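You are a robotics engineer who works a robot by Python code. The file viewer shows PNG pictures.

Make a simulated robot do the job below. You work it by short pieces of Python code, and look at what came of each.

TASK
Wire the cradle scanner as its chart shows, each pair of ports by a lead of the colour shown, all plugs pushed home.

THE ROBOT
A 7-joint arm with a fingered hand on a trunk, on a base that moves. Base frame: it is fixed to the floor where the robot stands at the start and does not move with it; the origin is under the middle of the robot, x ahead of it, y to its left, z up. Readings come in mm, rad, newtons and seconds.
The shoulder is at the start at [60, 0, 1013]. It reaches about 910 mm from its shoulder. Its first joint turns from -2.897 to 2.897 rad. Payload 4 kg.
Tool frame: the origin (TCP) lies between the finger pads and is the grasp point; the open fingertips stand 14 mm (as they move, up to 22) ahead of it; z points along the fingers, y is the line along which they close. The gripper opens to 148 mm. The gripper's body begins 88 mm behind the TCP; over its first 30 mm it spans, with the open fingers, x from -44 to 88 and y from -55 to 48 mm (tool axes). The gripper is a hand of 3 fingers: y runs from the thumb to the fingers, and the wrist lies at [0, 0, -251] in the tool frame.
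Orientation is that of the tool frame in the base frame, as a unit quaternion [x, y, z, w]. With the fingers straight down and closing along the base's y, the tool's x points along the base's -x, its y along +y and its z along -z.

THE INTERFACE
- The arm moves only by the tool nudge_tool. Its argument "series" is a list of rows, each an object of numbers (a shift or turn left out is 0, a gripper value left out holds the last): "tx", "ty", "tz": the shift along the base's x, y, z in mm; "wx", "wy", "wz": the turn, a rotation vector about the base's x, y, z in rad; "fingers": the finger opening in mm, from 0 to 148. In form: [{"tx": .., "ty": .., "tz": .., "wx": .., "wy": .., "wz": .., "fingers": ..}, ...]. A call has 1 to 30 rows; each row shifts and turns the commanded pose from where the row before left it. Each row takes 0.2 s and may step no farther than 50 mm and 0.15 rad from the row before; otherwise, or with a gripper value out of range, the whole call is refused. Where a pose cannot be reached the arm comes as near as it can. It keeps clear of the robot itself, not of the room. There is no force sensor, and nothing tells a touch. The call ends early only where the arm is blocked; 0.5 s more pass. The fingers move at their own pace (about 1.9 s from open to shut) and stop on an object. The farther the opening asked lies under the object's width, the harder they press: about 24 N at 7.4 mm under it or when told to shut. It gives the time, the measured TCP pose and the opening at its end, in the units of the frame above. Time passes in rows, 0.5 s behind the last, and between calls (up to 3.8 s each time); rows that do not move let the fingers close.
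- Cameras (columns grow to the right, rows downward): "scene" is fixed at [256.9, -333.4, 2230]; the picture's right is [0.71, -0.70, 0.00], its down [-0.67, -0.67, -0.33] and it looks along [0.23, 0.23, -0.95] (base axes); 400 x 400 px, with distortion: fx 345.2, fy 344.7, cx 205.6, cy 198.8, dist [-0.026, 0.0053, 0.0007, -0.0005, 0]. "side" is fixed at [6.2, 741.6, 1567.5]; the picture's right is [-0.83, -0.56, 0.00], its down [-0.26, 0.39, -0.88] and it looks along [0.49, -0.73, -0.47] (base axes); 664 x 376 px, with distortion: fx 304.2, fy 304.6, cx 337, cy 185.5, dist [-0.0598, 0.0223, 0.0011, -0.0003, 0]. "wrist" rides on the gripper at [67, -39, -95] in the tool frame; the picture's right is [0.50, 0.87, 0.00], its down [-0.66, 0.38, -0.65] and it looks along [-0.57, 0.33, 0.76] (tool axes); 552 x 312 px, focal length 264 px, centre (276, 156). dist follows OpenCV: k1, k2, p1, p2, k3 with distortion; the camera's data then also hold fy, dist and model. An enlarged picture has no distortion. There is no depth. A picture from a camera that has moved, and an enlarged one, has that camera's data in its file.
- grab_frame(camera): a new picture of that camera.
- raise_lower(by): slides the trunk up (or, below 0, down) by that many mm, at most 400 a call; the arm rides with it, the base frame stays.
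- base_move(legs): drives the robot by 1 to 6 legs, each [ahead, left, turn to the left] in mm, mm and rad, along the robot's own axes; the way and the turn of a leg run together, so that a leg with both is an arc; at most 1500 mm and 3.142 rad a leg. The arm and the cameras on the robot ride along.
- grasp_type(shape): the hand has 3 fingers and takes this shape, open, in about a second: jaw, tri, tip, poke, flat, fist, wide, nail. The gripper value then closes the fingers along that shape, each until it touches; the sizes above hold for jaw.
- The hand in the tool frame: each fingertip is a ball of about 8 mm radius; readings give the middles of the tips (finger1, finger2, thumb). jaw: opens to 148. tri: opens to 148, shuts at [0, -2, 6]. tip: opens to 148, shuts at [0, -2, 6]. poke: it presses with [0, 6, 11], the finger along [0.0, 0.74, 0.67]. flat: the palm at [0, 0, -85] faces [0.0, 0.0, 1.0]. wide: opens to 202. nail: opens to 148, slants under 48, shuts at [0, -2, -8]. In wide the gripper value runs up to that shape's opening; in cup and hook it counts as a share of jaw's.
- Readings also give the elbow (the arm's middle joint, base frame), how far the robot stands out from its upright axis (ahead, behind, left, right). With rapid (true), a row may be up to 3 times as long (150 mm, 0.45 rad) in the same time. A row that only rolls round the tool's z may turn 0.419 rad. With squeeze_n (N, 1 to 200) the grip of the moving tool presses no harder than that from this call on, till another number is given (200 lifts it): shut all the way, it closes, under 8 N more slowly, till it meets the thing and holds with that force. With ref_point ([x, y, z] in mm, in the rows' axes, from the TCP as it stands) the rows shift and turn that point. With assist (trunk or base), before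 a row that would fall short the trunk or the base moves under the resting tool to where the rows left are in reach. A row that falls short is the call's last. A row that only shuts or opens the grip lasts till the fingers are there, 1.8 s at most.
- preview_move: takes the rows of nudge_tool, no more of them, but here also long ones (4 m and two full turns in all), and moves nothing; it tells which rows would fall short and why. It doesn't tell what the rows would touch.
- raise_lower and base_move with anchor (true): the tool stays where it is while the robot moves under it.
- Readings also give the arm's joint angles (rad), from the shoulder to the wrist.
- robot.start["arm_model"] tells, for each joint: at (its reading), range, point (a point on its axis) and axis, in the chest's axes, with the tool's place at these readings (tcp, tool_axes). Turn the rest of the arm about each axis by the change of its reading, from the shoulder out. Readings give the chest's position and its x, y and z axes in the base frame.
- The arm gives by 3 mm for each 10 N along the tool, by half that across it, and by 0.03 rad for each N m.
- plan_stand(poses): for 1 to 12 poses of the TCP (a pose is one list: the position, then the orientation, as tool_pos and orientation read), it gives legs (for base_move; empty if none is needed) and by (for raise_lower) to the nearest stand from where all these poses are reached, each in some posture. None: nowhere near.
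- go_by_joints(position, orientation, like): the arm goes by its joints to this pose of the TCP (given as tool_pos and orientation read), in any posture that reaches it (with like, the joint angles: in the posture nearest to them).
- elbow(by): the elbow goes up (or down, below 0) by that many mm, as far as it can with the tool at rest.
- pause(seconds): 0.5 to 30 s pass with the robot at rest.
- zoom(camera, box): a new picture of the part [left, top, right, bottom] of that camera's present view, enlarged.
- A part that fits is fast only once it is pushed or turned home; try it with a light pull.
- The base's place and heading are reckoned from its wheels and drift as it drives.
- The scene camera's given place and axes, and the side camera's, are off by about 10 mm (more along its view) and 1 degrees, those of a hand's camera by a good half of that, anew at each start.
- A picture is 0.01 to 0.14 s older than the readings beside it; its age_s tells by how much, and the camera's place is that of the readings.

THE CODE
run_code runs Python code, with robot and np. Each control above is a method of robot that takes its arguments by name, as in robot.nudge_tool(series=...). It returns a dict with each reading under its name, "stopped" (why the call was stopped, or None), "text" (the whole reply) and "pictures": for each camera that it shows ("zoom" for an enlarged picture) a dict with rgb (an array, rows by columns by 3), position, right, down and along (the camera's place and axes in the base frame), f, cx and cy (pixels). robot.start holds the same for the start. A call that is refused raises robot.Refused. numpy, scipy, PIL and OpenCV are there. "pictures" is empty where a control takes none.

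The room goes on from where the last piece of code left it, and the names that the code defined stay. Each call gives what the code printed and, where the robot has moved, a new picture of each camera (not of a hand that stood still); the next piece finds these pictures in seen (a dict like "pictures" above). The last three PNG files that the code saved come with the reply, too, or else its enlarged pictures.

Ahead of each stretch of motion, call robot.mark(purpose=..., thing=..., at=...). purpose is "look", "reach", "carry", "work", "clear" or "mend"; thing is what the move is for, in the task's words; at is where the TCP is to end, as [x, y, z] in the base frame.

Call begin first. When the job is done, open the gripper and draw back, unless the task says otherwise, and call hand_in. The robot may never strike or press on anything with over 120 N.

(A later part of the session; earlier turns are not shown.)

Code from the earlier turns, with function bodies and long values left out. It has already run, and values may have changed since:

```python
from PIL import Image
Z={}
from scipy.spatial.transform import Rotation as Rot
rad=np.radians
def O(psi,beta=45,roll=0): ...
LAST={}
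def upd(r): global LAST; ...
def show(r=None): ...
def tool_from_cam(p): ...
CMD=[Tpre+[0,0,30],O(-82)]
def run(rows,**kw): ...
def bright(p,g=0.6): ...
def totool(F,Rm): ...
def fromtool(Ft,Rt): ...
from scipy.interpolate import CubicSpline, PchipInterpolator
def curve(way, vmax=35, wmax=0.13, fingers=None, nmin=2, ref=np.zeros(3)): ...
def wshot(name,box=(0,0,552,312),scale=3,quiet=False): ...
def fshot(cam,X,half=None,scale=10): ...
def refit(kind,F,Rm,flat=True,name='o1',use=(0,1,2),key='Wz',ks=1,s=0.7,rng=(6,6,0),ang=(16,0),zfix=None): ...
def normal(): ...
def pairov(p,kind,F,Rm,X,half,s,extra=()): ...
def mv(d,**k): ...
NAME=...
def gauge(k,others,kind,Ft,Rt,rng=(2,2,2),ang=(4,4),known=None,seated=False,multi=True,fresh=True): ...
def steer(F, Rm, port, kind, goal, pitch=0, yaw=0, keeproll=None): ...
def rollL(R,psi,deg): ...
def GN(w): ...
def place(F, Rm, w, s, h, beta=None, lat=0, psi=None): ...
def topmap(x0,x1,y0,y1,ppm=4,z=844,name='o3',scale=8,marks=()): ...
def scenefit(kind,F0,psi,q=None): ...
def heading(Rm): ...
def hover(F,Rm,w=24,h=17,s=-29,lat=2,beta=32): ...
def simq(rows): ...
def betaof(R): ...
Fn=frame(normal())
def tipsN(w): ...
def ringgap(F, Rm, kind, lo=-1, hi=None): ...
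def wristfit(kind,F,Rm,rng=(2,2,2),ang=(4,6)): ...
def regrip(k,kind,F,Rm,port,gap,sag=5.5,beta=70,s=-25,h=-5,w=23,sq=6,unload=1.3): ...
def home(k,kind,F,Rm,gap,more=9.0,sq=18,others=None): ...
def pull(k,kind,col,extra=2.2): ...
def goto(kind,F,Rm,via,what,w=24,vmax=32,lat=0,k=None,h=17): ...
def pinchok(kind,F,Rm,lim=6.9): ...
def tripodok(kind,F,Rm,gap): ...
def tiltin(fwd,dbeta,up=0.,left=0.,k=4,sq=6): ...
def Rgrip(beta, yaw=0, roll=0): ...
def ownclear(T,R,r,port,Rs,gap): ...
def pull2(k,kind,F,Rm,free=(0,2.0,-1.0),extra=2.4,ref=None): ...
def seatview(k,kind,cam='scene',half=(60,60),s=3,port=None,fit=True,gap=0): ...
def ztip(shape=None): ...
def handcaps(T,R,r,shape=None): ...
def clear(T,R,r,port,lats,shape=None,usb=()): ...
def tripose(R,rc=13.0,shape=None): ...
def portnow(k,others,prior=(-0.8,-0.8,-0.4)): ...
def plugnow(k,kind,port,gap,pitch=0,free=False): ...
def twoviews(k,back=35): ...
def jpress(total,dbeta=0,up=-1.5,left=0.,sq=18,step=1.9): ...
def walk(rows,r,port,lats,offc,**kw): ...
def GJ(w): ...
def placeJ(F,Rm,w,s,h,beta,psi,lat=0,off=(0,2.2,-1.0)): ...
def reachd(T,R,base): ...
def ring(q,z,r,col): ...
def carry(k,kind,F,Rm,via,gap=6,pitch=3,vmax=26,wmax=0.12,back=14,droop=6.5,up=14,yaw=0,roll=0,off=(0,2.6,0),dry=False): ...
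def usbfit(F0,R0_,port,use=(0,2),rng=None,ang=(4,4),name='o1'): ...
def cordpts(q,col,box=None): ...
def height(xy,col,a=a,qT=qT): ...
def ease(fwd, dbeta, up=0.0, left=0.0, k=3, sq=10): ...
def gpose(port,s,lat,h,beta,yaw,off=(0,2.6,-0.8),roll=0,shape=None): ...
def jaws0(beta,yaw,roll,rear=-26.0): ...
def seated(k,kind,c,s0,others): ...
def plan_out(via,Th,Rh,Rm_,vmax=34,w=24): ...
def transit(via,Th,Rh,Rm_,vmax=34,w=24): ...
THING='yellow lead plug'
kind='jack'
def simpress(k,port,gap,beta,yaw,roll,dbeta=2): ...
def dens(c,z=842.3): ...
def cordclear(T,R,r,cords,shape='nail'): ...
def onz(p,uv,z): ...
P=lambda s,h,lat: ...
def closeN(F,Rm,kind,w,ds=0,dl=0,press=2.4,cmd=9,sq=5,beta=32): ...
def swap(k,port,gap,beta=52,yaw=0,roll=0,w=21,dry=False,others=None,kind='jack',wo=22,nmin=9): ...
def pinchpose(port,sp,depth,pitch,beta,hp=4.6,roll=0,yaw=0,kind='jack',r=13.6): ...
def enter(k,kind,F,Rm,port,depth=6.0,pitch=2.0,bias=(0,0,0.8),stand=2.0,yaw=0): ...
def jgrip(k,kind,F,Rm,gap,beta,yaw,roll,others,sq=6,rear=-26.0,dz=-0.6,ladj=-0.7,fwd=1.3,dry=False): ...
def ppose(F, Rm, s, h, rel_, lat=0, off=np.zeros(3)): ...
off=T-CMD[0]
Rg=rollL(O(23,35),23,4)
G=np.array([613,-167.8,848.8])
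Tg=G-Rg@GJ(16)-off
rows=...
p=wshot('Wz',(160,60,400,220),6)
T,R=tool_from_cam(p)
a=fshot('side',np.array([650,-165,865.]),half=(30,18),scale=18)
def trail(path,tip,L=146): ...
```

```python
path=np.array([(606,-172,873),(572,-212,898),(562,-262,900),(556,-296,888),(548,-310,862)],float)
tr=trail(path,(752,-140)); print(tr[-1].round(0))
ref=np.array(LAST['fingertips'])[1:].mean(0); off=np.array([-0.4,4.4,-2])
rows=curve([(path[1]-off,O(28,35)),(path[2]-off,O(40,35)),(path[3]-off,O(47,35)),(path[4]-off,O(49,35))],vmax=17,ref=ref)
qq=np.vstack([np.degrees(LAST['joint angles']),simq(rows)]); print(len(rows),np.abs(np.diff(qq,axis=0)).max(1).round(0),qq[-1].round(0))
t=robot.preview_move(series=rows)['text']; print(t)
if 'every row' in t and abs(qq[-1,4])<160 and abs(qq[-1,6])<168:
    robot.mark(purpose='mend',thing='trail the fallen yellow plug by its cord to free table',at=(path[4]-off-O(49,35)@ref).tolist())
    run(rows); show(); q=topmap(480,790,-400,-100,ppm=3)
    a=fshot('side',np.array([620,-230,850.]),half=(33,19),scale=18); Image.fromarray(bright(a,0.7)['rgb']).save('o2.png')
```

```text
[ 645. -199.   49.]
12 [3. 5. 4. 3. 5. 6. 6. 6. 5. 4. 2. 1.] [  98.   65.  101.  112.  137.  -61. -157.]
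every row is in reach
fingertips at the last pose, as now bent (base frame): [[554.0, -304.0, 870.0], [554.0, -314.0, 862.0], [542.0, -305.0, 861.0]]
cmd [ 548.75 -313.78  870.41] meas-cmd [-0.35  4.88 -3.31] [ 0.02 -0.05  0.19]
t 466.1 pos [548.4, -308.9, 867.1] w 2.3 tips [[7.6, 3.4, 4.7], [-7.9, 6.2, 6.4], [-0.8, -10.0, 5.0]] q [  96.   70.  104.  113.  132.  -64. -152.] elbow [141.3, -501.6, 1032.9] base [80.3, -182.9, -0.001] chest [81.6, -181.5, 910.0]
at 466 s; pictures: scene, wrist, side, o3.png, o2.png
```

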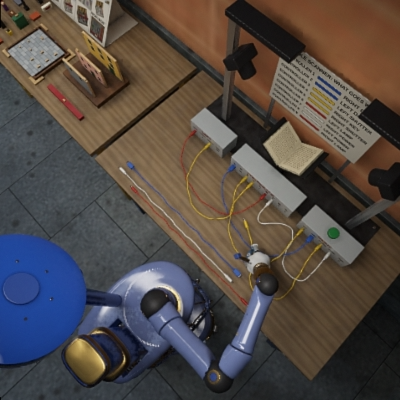

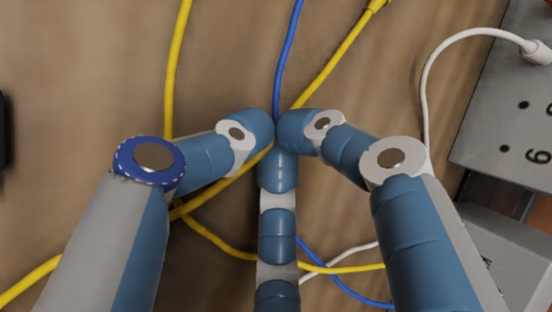

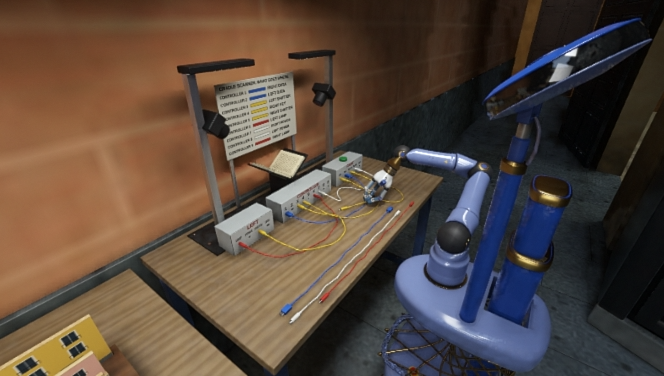

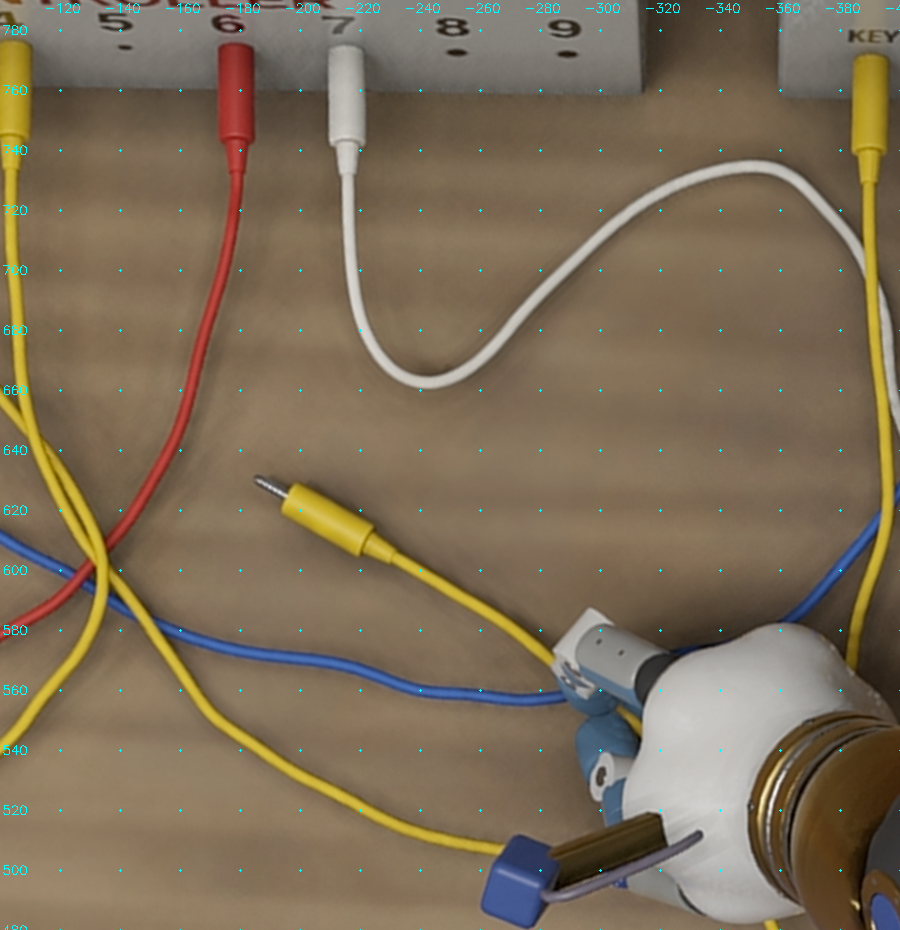

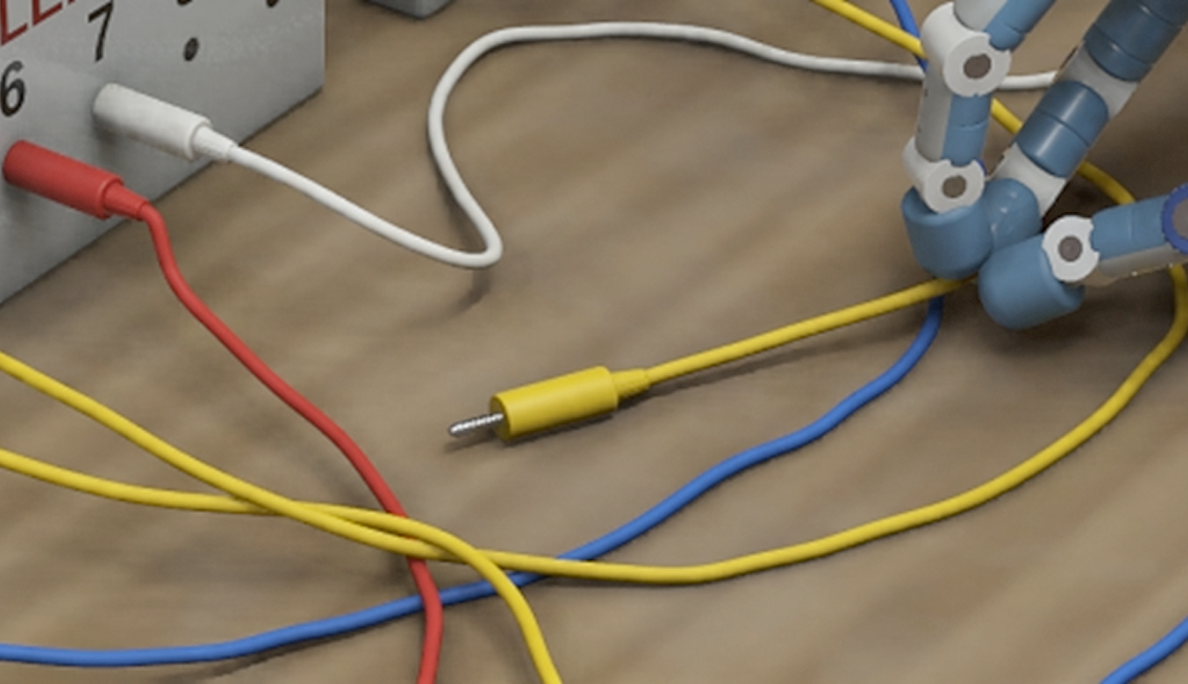

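```python
T1=np.array([572,-280,912.]); R1=O(54,33)
rows=curve([(CMD[0]+[0,0,16],CMD[1].copy()),(T1,R1)],vmax=18)
robot.mark(purpose='clear',thing='cord of the yellow lead',at=T1.tolist())
run([dict(tz=-5.),dict(fingers=16)]+[dict(tz=5.)]+rows); show()
q=topmap(540,700,-300,-140,ppm=5)
Fy,Ry=scenefit('jack',(624,-196),60)
Image.fromarray(pairov(q,'jack',Fy,Ry,Fy-Ry[:,0]*15,(90,90),2,[])).save('o2.png')
```

```text
cmd [ 572. -280.  912.] meas-cmd [-1.2  3.5 -1.7] [ 0.04  0.31 -0.01]
t 468.9 pos [570.8, -276.5, 910.3] w 14.8 tips [[14.3, 7.7, 5.6], [-14.2, 8.2, 5.2], [0.4, -15.4, 5.4]] q [  88.   66.  107.  106.  135.  -70. -152.] elbow [188.0, -484.2, 1057.8] base [80.3, -182.9, -0.001] chest [81.6, -181.4, 910.0]
fit n 72 med 0.23 in 0.99 {}
F [ 624.58 -195.76  845.59] psi 55.0
at 469 s; pictures: scene, wrist, side, o3.png, o2.png
```

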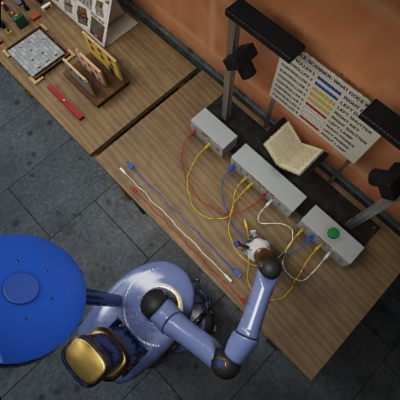

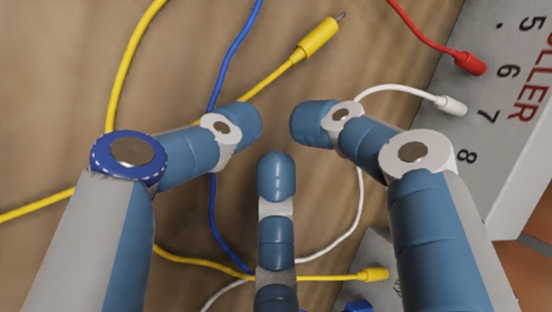

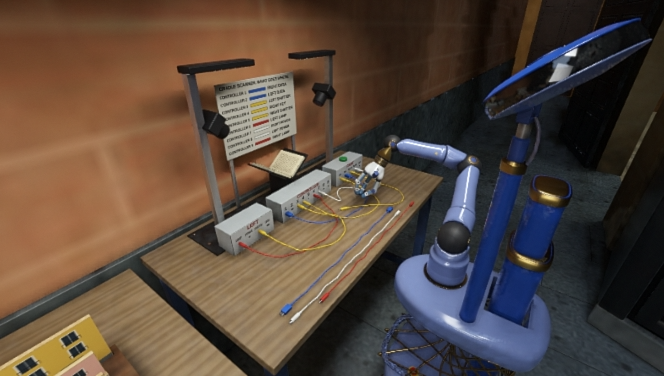

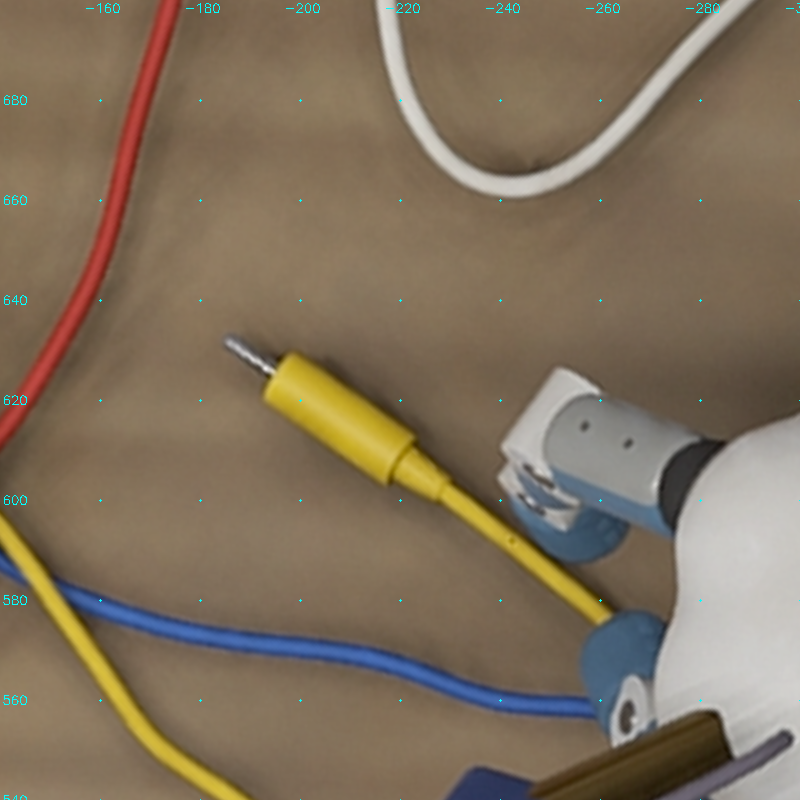

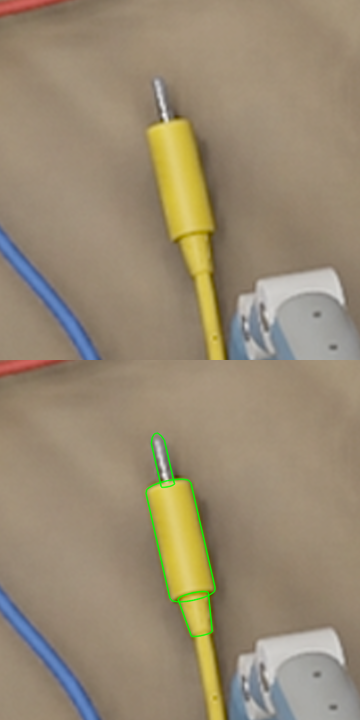

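```python
cB1=np.array([(578,-158),(573,-178),(570.5,-200),(568,-215),(563,-228),(559.5,-240),(558.5,-260)],float)
for rake in (-8,-11,-14):
    o=[]
    for w,h,s in ((20,4,-29),(13,4.8,-27.5)):
        R_=O(heading(Ry)+0.45*rake,32); G=Fy+Ry[:,0]*s+Ry[:,1]*rake+[0,0,h]; o.append([c_[0] for c_ in cordclear(G-R_@GN(w),R_,w/2+7.9,[dens(cB1)])[0]])
    print(rake,o)
Th,Rh=hover(Fy,Ry,w=21,lat=0,h=17,s=-30); Th=Th-np.array([-1,4,-2])
rows=curve([(Th+[-8,-10,22],Rh),(Th,Rh)],vmax=11,fingers=21,nmin=10)
robot.mark(purpose='mend',thing='fallen yellow plug: pick it up again',at=Th.tolist())
upd(robot.grasp_type(shape='nail')); run(rows); show(); wshot('Wz',(160,60,400,220),6)
F,Rm=refit('jack',Fy,Ry,rng=(3,3,0),ang=(4,0),zfix=845.7)
```

```text
-8 [[0.9], [3.3]]
-11 [[2.7], [4.9]]
-14 [[4.3], [6.4]]
cmd [ 615.35 -214.4   862.52] meas-cmd [-1.15  2.2  -1.32] [ 0.17 -0.27 -0.14]
t 472.3 pos [614.2, -212.2, 861.2] w 25.3 tips [[16.7, 9.5, -7.1], [-16.1, 8.9, -8.4], [-0.5, -23.5, -8.2]] q [  76.   65.   98.  107.  129.  -60. -146.] elbow [248.8, -466.6, 1059.1] base [80.3, -182.9, -0.001] chest [81.6, -181.5, 912.1]
camTCP-cmd [-0.84  1.87 -1.4 ] [ 0.15 -0.25 -0.18]
fit n 170 med 0.49 in 0.94 {}
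F [ 624.82 -197.75  845.22] u [0.58 0.82 0.  ] psi 54.7
[[ -5.54   0.07  32.16]
 [-30.48 -15.89  17.98]
 [-32.72  19.96  16.3 ]]
at 472 s; pictures: scene, wrist, side, o1.png
```

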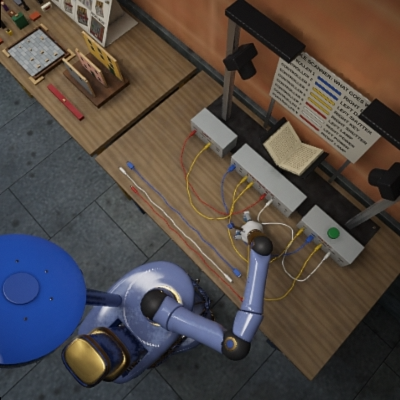

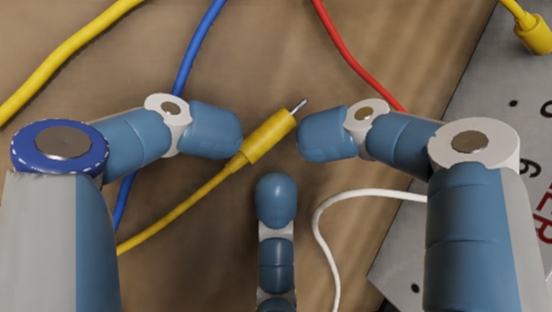

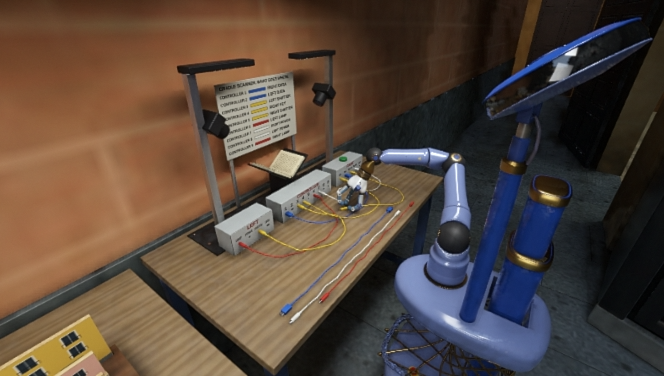

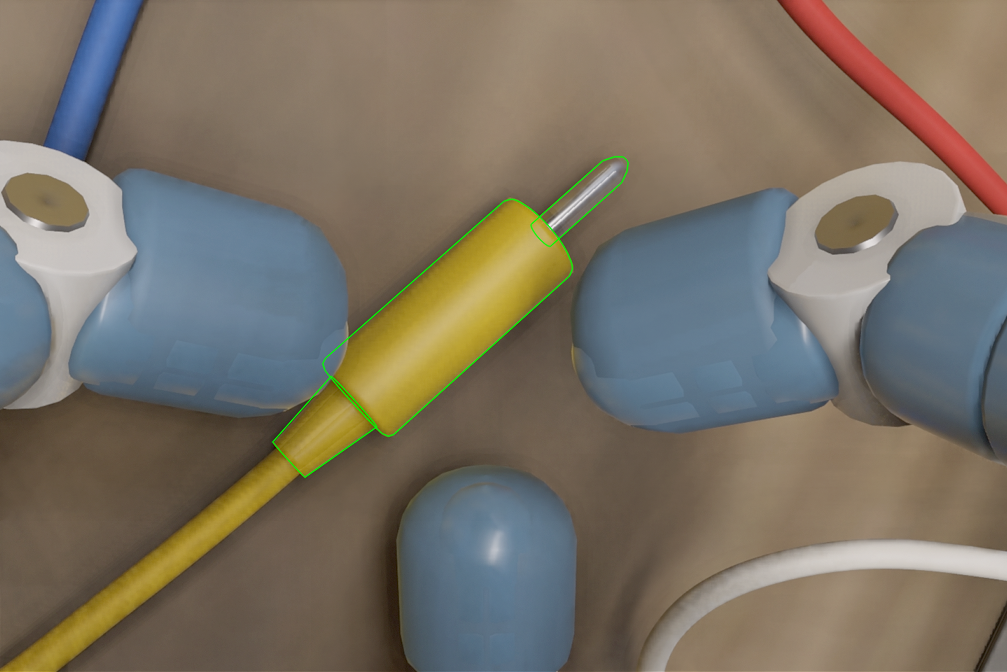

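```python
def down(F,Rm,kind,w=21,s=-28,rake=0,turn=0.35,hrake=10.3,h=5.0,beta=32):
    P=lambda h_,lat:place(F,Rm,w,s,h_,beta=beta,lat=lat,psi=heading(Rm)+turn*lat)
    if rake: rows=curve([P(hrake+0.7,0),P(hrake,rake*0.3),P(hrake-0.5,rake*0.92),P(h,rake)],vmax=6.5)
    else: T,R=P(h,0); rows=curve([(T+[0,0,5],R),(T,R)],vmax=7)
    run(rows); show(); wshot('Wz',(160,60,400,220),6)
    lat=np.sign(rake)*max(0,abs(rake)-2.5); Rz=Rot.from_rotvec([0,0,rad(turn*rake)]).as_matrix()
    return refit(kind,F+Rm[:,1]*lat+Rm[:,0]*s-Rz@Rm[:,0]*s,Rz@Rm,flat=True,rng=(3,3,0),ang=(6,0),zfix=F[2])
F,Rm=down(F,Rm,'jack',w=21,s=-28.3,rake=-10)
```

```text
cmd [ 625.09 -219.03  849.53] meas-cmd [ 0.11  5.83 -3.03] [ 0.2  -0.09  0.18]
t 473.6 pos [625.2, -213.2, 846.5] w 21.3 tips [[16.0, 8.3, -8.0], [-16.1, 8.9, -8.4], [-1.0, -18.1, -7.2]] q [  75.   65.   96.  107.  127.  -58. -142.] elbow [252.6, -470.3, 1059.0] base [80.3, -182.9, -0.001] chest [81.6, -181.6, 912.1]
camTCP-cmd [ 0.48  4.87 -1.88] [ 0.12 -0.12  0.11]
fit n 164 med 0.47 in 0.95 {}
F [ 631.15 -201.82  844.71] u [ 0.63  0.78 -0.  ] psi 50.8
[[ -2.06  -2.55  19.24]
 [-25.39 -19.39   5.  ]
 [-25.5   11.55   3.81]]
at 474 s; pictures: scene, wrist, side, o1.png
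```

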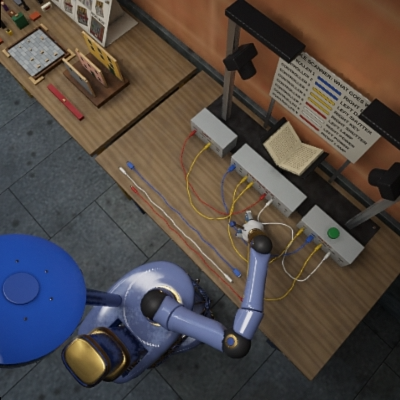

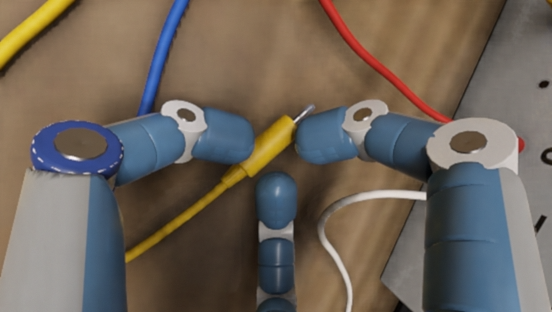

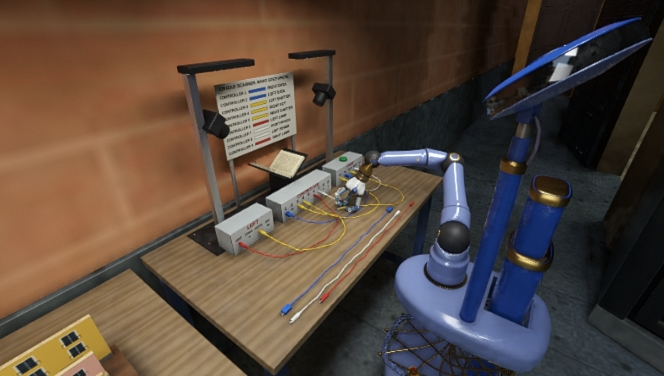

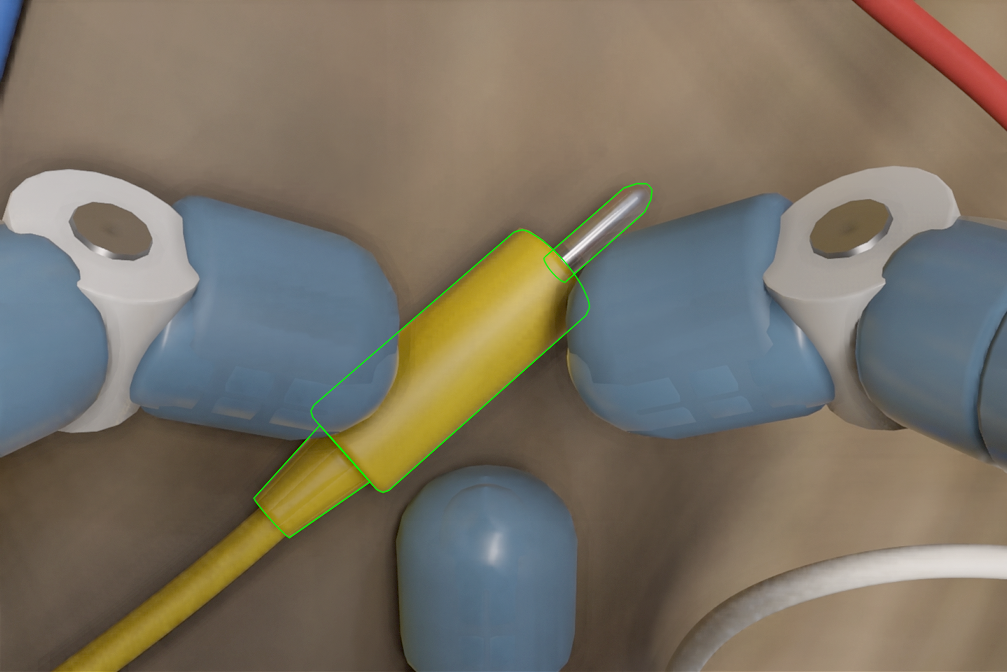

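```python
F,Rm=closeN(F,Rm,'jack',21,ds=-3.1,dl=2.2,press=1.9)
pinchok('jack',F,Rm)
```

```text
cmd [ 621.42 -220.04  846.68] meas-cmd [-0.42  4.74 -1.38] [ 0.22 -0.24  0.06]
t 475.2 pos [621.0, -215.3, 845.3] w 14.1 tips [[10.5, 6.3, -10.4], [-11.4, 7.5, -9.0], [-0.3, -13.4, -8.3]] q [  76.   65.   96.  108.  127.  -57. -142.] elbow [247.1, -467.4, 1060.8] base [80.3, -182.9, -0.001] chest [81.5, -181.6, 912.1]
camTCP-cmd [0.39 3.69 1.06] [-0.11 -0.2  -0.08]
fit n 125 med 0.85 in 0.72 {}
F [ 631.79 -201.82  843.88] u [0.65 0.76 0.  ] psi 49.4
[[-12.58  -1.89  19.16]
 [-27.04 -14.4    8.32]
 [-28.19   9.22   7.25]]
pinch ok False
at 475 s; pictures: scene, wrist, side, o1.png
```

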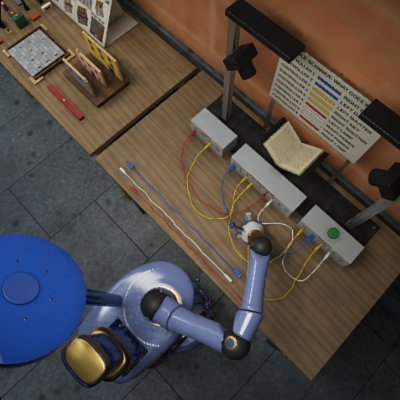

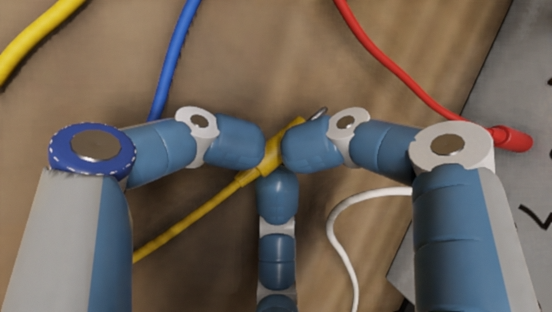

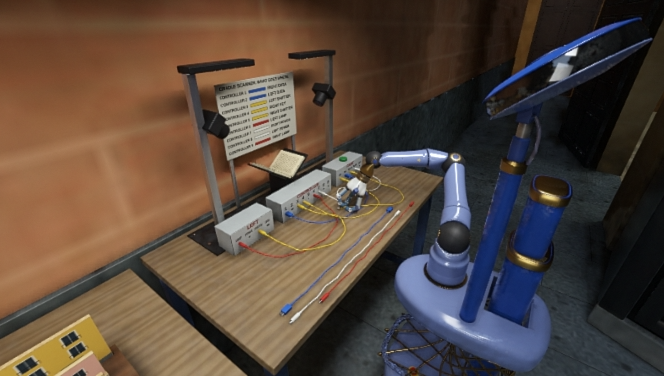

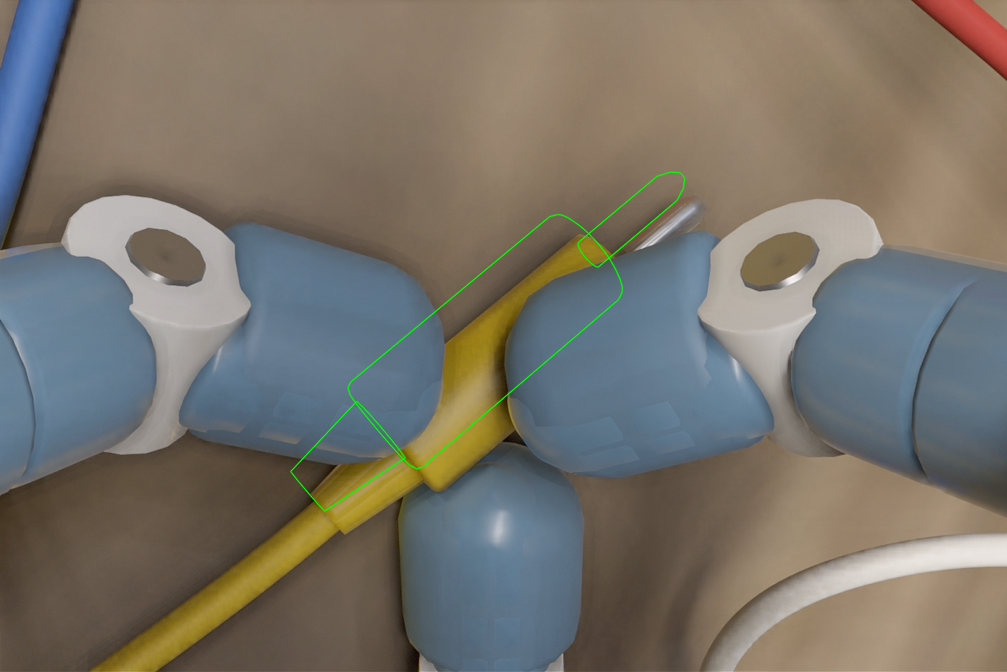

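```python
F,Rm=refit('jack',F-Rm[:,1]*2.2+[0,0,2.4],Rm,rng=(2,2,1),ang=(4,0))
pinchok('jack',F,Rm)
q=topmap(380,790,-600,-60,ppm=2)
```

```text
fit n 139 med 0.5 in 0.91 {}
F [ 633.62 -203.28  846.74] u [0.66 0.75 0.  ] psi 48.8
[[-12.67   0.31  16.29]
 [-27.01 -12.34   5.46]
 [-28.39  11.27   4.38]]
pinch ok True
at 475 s; pictures: o1.png, o3.png
```

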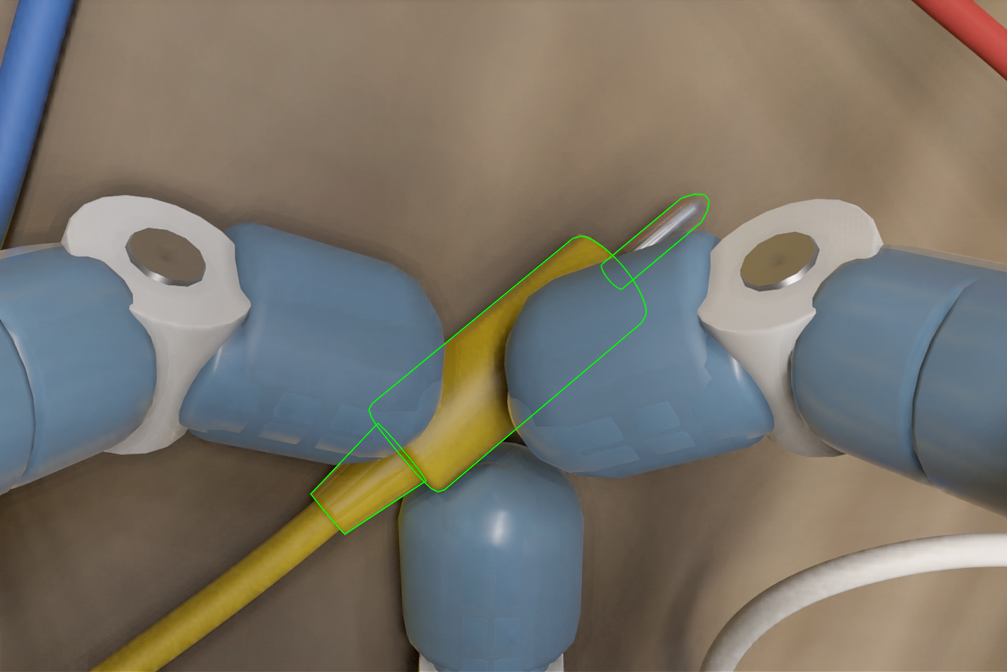

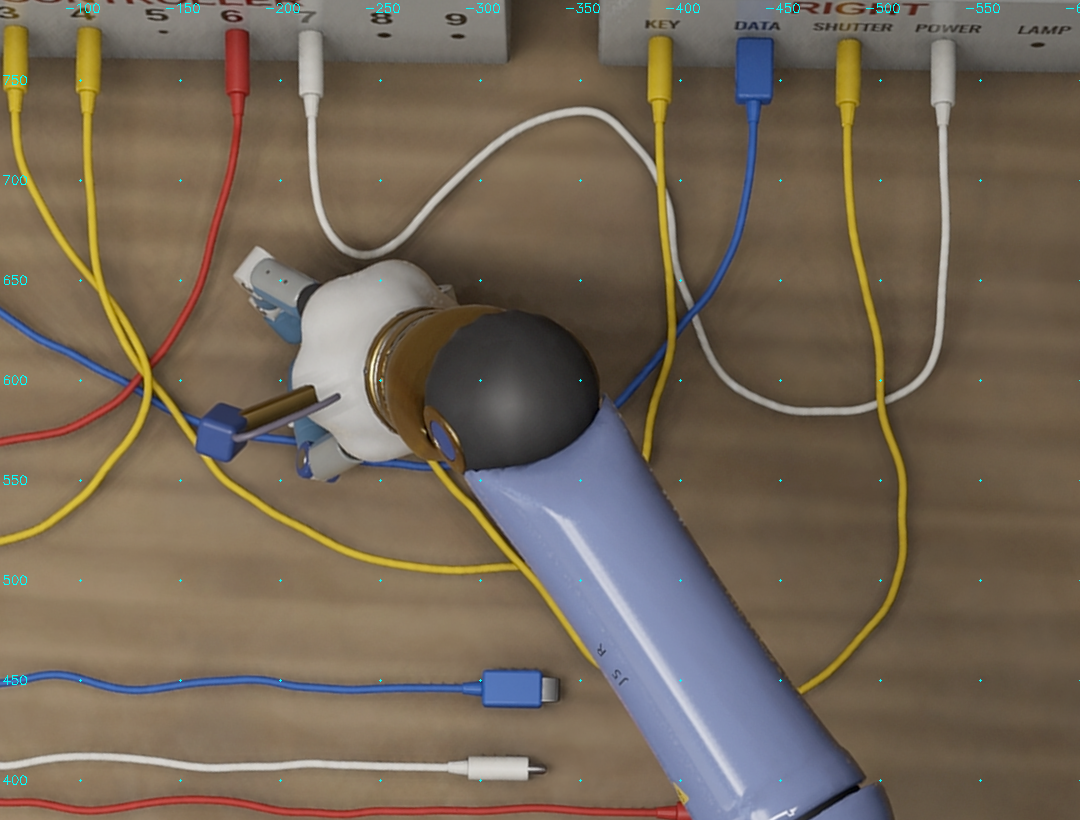

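```python
k='C5'
via=[((660,-170,888),O(38,33)),((700,-130,905),O(14,34)),((735,-143,892),O(1,34.3))]
Ft,Rt=carry(k,kind,F,Rm,via,gap=5,pitch=0.5,droop=2,up=10,roll=0,back=6,off=(-1.5,4.6,-1.4),vmax=22)
F,Rm,port,e=gauge(k,['C8'],kind,Ft,Rt,rng=(3,3,3),ang=(10,8))
```

```text
12 rows; beta 34.3 q [[67.0, 39.0, 91.0, 111.0, 126.0, -43.0, -97.0], [46.0, 36.0, 69.0, 100.0, 118.0, -42.0, -74.0]] max step 9.9
cmd [ 726.78 -151.26  882.6 ] meas-cmd [-1.48  3.76 -3.2 ] [-0.06 -0.08  0.15]
t 478.1 pos [725.3, -147.5, 879.4] w 11.5 tips [[9.4, 5.5, -9.5], [-12.0, 8.0, -8.3], [-0.1, -12.3, -8.5]] q [ 45.  36.  69. 101. 118. -42. -73.] elbow [315.2, -309.6, 1175.4] base [80.2, -182.9, -0.001] chest [81.5, -181.4, 912.2]
camTCP-cmd [-1.2   4.74 -2.38] [-0.11  0.03  0.1 ]
   C5 q 1.0 grow 0.06 on z [-1.6  0.4  0. ] 
   C8 q 1.0 grow 0.02 on z [-1.16 -0.81  0.  ] 
fit n 131 med 0.49 in 0.9 {}
wrist TIP (in,left,up) [-3.55  0.52 -4.57] yaw,pitch [ 2.76 -3.07] roll -0.4
fit n 162 med 0.53 in 0.9 {}
three TIP (in,left,up) [-3.57  0.88 -4.  ] yaw,pitch [ 3.41 -2.09] roll -0.4
shift [-2.    0.88  0.76] in tool [11.92  6.47 12.58] [0.7  0.39 0.59]
[[-15.25  -0.28  16.2 ]
 [-28.62 -12.93   4.94]
 [-28.31  10.59   5.29]]
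at 478 s; pictures: scene, wrist, side, o2.png, o1.png
```

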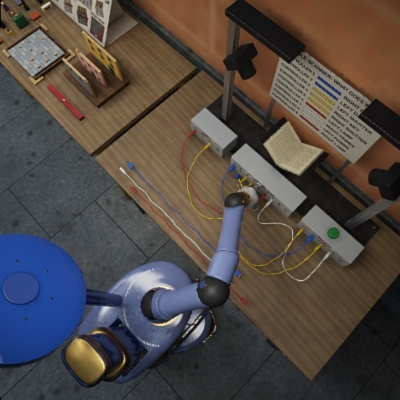

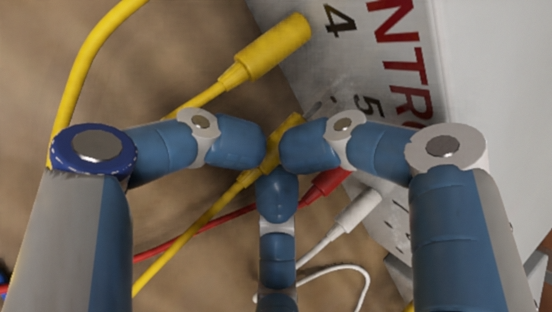

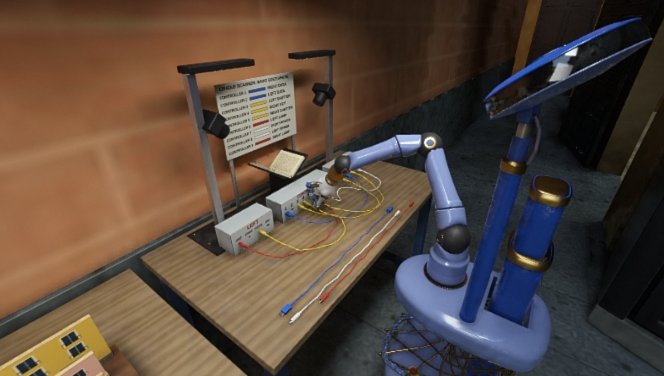

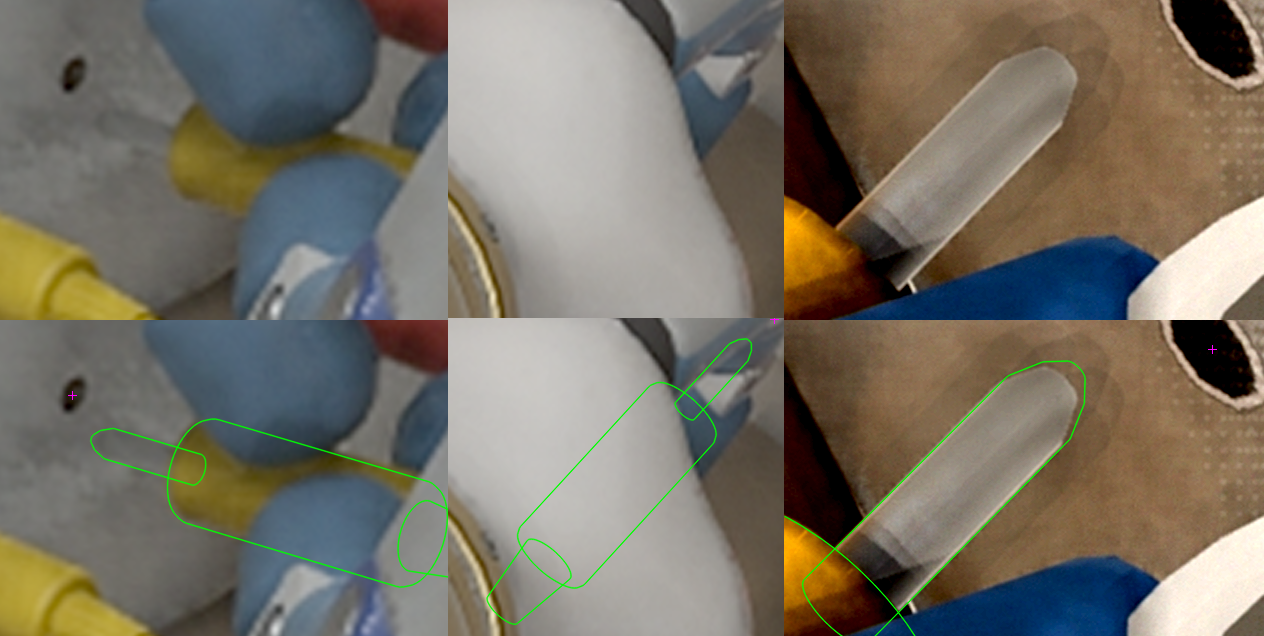

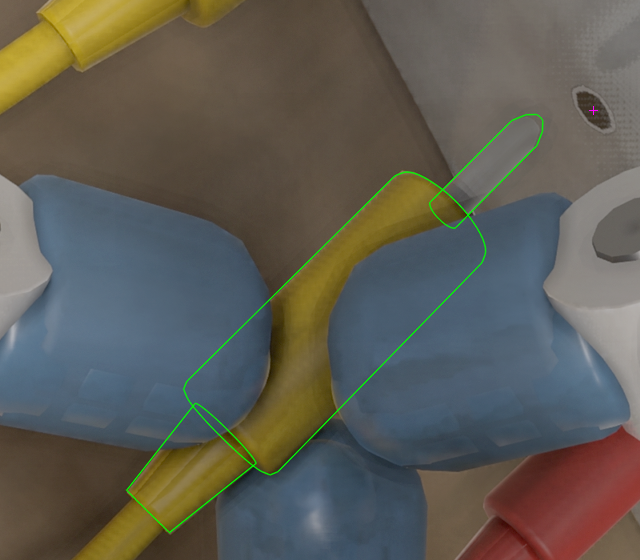

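```python
Ft,Rt=totool(F,Rm)
P_,R_,tip_t=steer(F-Rm[:,0]*0.3,Rm,port,kind,(-1.8,0,0),pitch=-1.0,yaw=2.6)
robot.mark(purpose='work',thing=THING+' into '+NAME[k],at=(P_-R_@tip_t+normal()*8).tolist())
run(curve([(P_-normal()*1.2,R_),(P_,R_)],vmax=3,wmax=0.04,ref=tip_t)); show()
F,Rm,port,e=gauge(k,['C8'],kind,Ft,Rt,rng=(2,2,2),ang=(4,4))
```

```text
cmd [ 728.77 -151.7   885.98] meas-cmd [-1.07  4.6  -2.98] [-0.01 -0.04  0.07]
t 479.0 pos [727.7, -147.1, 883.0] w 11.4 tips [[8.6, 4.4, -9.3], [-11.2, 7.7, -9.6], [-0.1, -12.3, -8.5]] q [ 45.  35.  68. 101. 117. -41. -71.] elbow [308.5, -304.8, 1179.7] base [80.3, -182.9, -0.001] chest [81.7, -181.5, 912.1]
camTCP-cmd [ 0.31  4.61 -0.83] [-0.08 -0.06  0.24]
   C5 q 1.0 grow 0.04 on z [-0.52 -0.47  0.  ] 
   C8 q 1.0 grow 0.03 on z [-0.19 -1.41  0.  ] 
fit n 130 med 0.5 in 0.93 {}
wrist TIP (in,left,up) [-1.18  1.69  0.49] yaw,pitch [ 3.49 -2.95] roll -0.5
fit n 160 med 0.55 in 0.94 {}
three TIP (in,left,up) [-1.21  1.86  0.74] yaw,pitch [ 3.68 -2.67] roll -0.5
shift [-0.85 -0.06  0.65] in tool [12.02  5.7  13.02] [0.7  0.37 0.62]
[[-16.63  -0.18  15.33]
 [-29.37 -12.52   5.93]
 [-28.33  10.34   4.95]]
at 479 s; pictures: scene, wrist, side, o2.png, o1.png
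```

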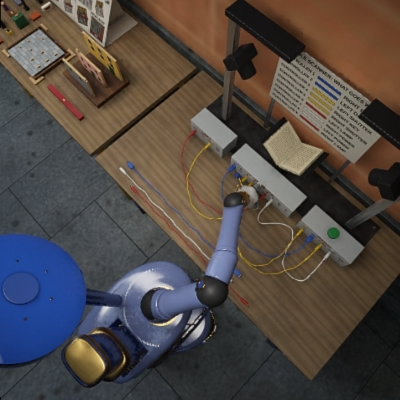

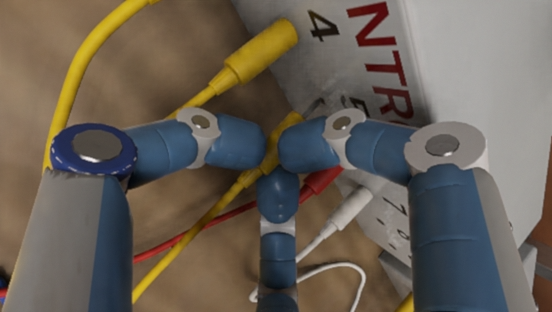

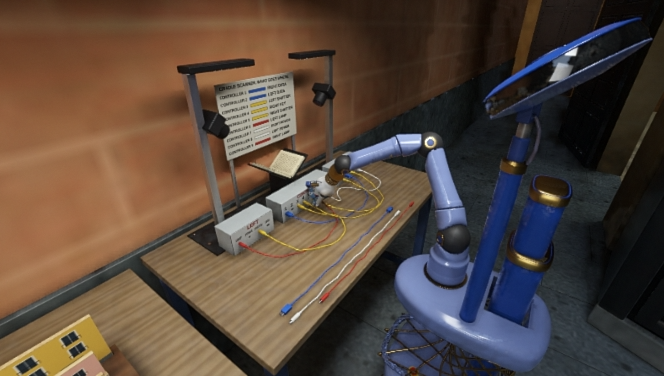

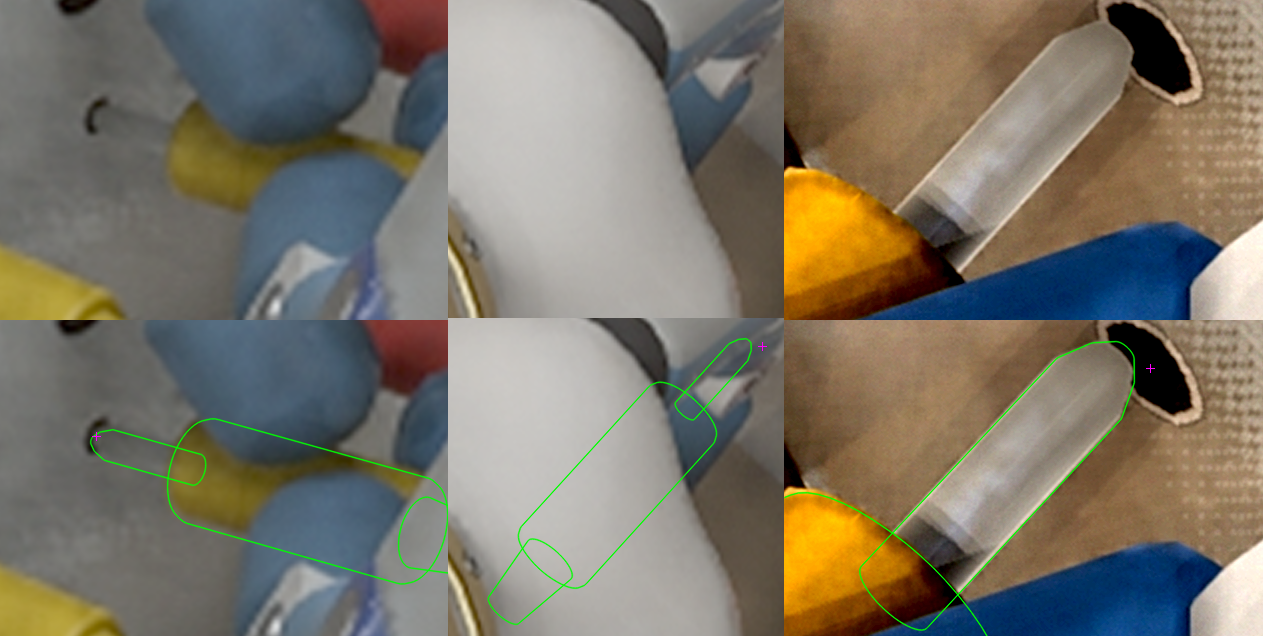

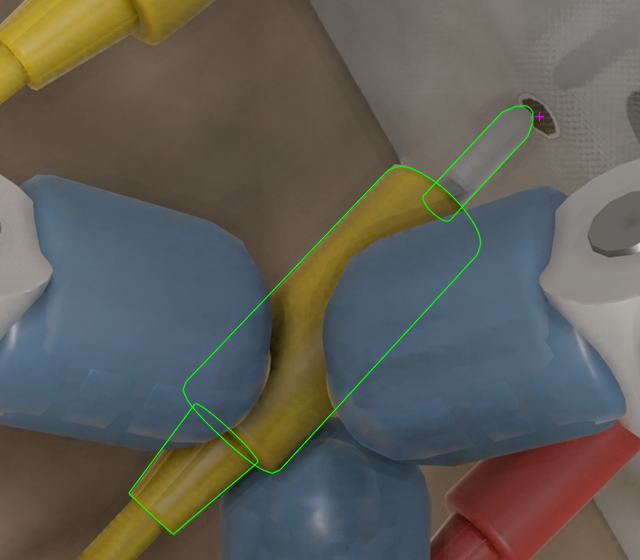

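```python
Ft,Rt=totool(F,Rm)
run([mv((0,-1.6,-0.6)),mv((1.0,0,0)),mv((1.5,0,0)),mv((1.5,0,0))]); show(); wshot('Wz',(160,60,400,220),6)
F,Rm=fromtool(Ft,Rt); F,Rm,port2,gap=wristfit(kind,F-Rm[:,0]*0.5,Rm,rng=(3,2,2),ang=(4,5))
twoviews(k,back=28)
```

```text
cmd [ 732.74 -153.37  885.38] meas-cmd [-0.44  3.37 -3.28] [0.03 0.1  0.21]
t 480.3 pos [732.3, -150.0, 882.1] w 11.4 tips [[8.6, 4.4, -9.3], [-11.2, 7.7, -9.6], [-0.1, -12.3, -8.5]] q [ 45.  36.  68. 100. 117. -41. -72.] elbow [314.1, -305.3, 1174.7] base [80.2, -182.9, -0.001] chest [81.5, -181.5, 912.1]
camTCP-cmd [-0.6   4.44 -2.85] [-0.13  0.12  0.14]
fit n 88 med 0.12 in 0.98 {}
rim: score 0.49 gap 10.1 offset 0.6 0.4
yaw,pitch [5.75 0.51]
[[-15.71   0.18  15.71]
 [-29.45 -11.66   7.09]
 [-27.6   11.14   6.03]]
at 480 s; pictures: scene, wrist, side, o1.png, o2.png
```

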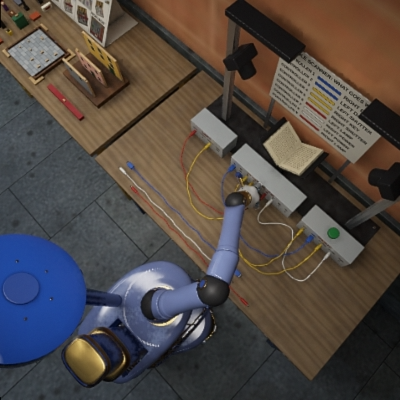

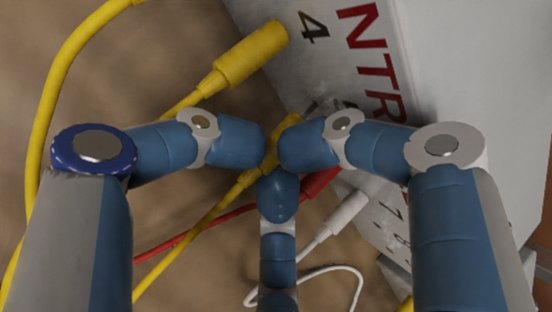

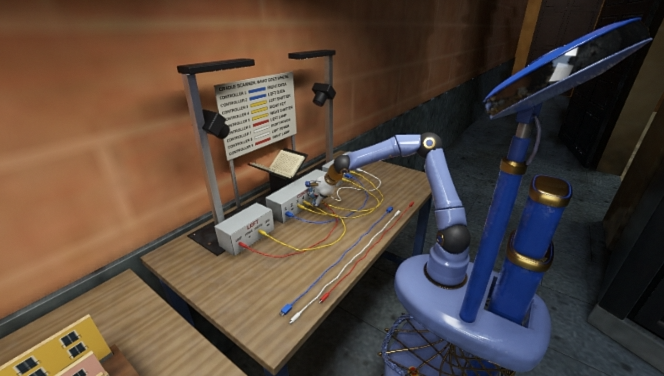

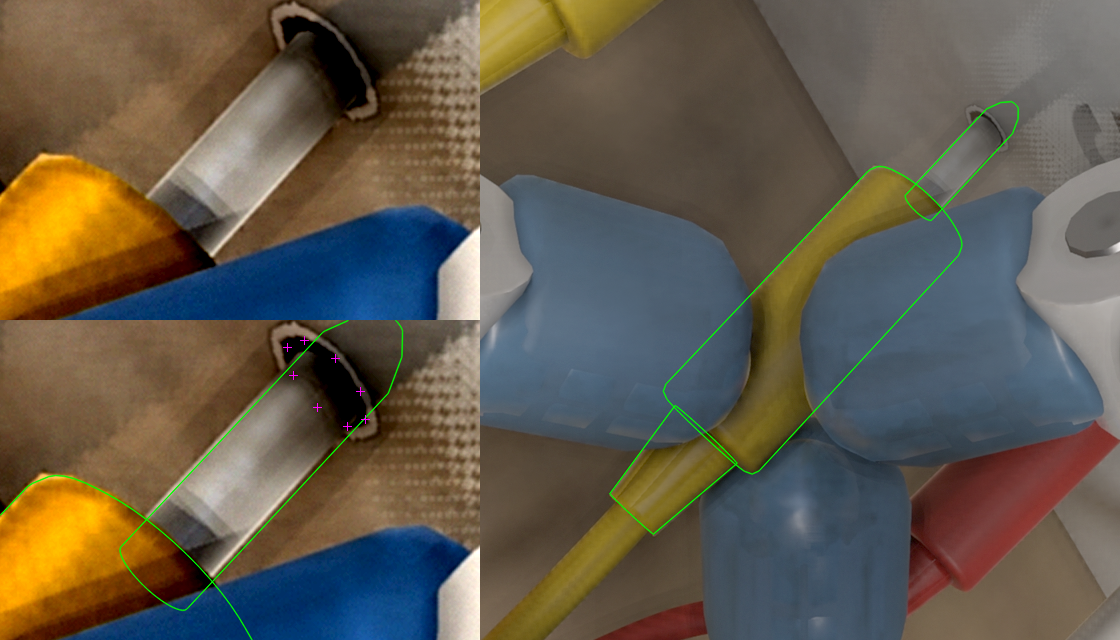

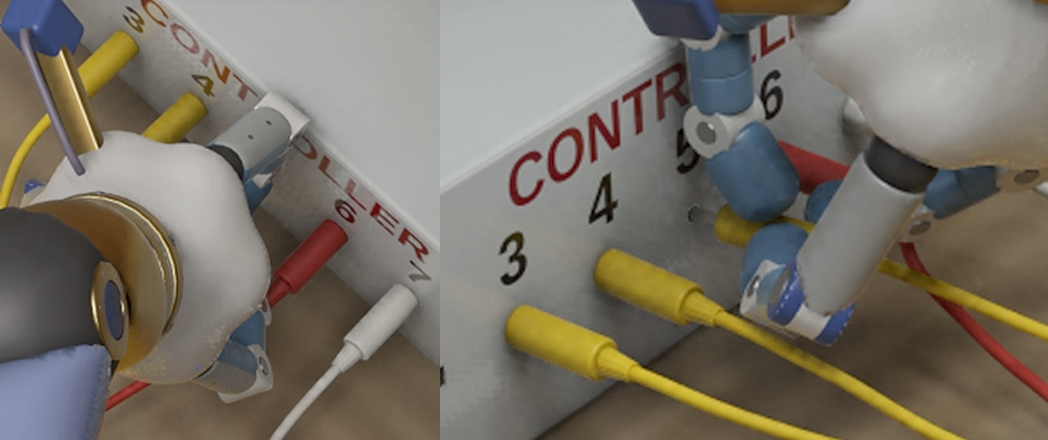

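```python
ease(4.8,4,up=0.6,left=1.9,k=4,sq=10)
wshot('Wz',(160,60,400,220),6)
F,Rm,port2,gap=wristfit(kind,F+normal()*3.0,Fn@Rot.from_euler('z',2.5,degrees=True).as_matrix(),rng=(3,2,2),ang=(5,5))
twoviews(k,back=28)
T,R=tool_from_cam(Z['Wz']); print(betaof(R),'pinch',(T+R@np.array(LAST['fingertips'])[1:].mean(0)-port2)@Fn,[clear(T,R,r_,port2,[36,-36],shape='nail') for r_ in (13.5,16)])
```

```text
cmd [ 737.5  -151.55  886.69] meas-cmd [-1.5   5.05 -0.49] [ 0.07 -0.02 -0.03]
t 481.6 pos [736.0, -146.5, 886.2] w 10.0 tips [[6.8, 4.5, -10.9], [-11.6, 7.1, -7.6], [0.5, -12.5, -7.8]] q [ 44.  34.  66. 103. 112. -36. -66.] elbow [304.6, -300.6, 1183.2] base [80.2, -182.9, -0.001] chest [81.2, -181.4, 912.1]
camTCP-cmd [-2.05  4.32 -1.84] [-0.05 -0.02 -0.14]
fit n 88 med 0.46 in 0.92 {}
rim: score 0.43 gap 8.8 offset 0.2 0.0
yaw,pitch [ 3.74 -2.3 ]
[[-18.8    0.65  18.38]
 [-27.94 -10.4    6.11]
 [-26.72  12.6    6.85]]
39.39887585569701 pinch [-35.84  -1.44   7.93] [{36: (3.6, -1.6), -36: (1.0, -3.4), 'table': 36.7, 'panel': -0.8}, {36: (2.7, -3.3), -36: (0.1, -4.6), 'table': 35.9, 'panel': -2.7}]
at 482 s; pictures: scene, wrist, side, o1.png, o2.png
```

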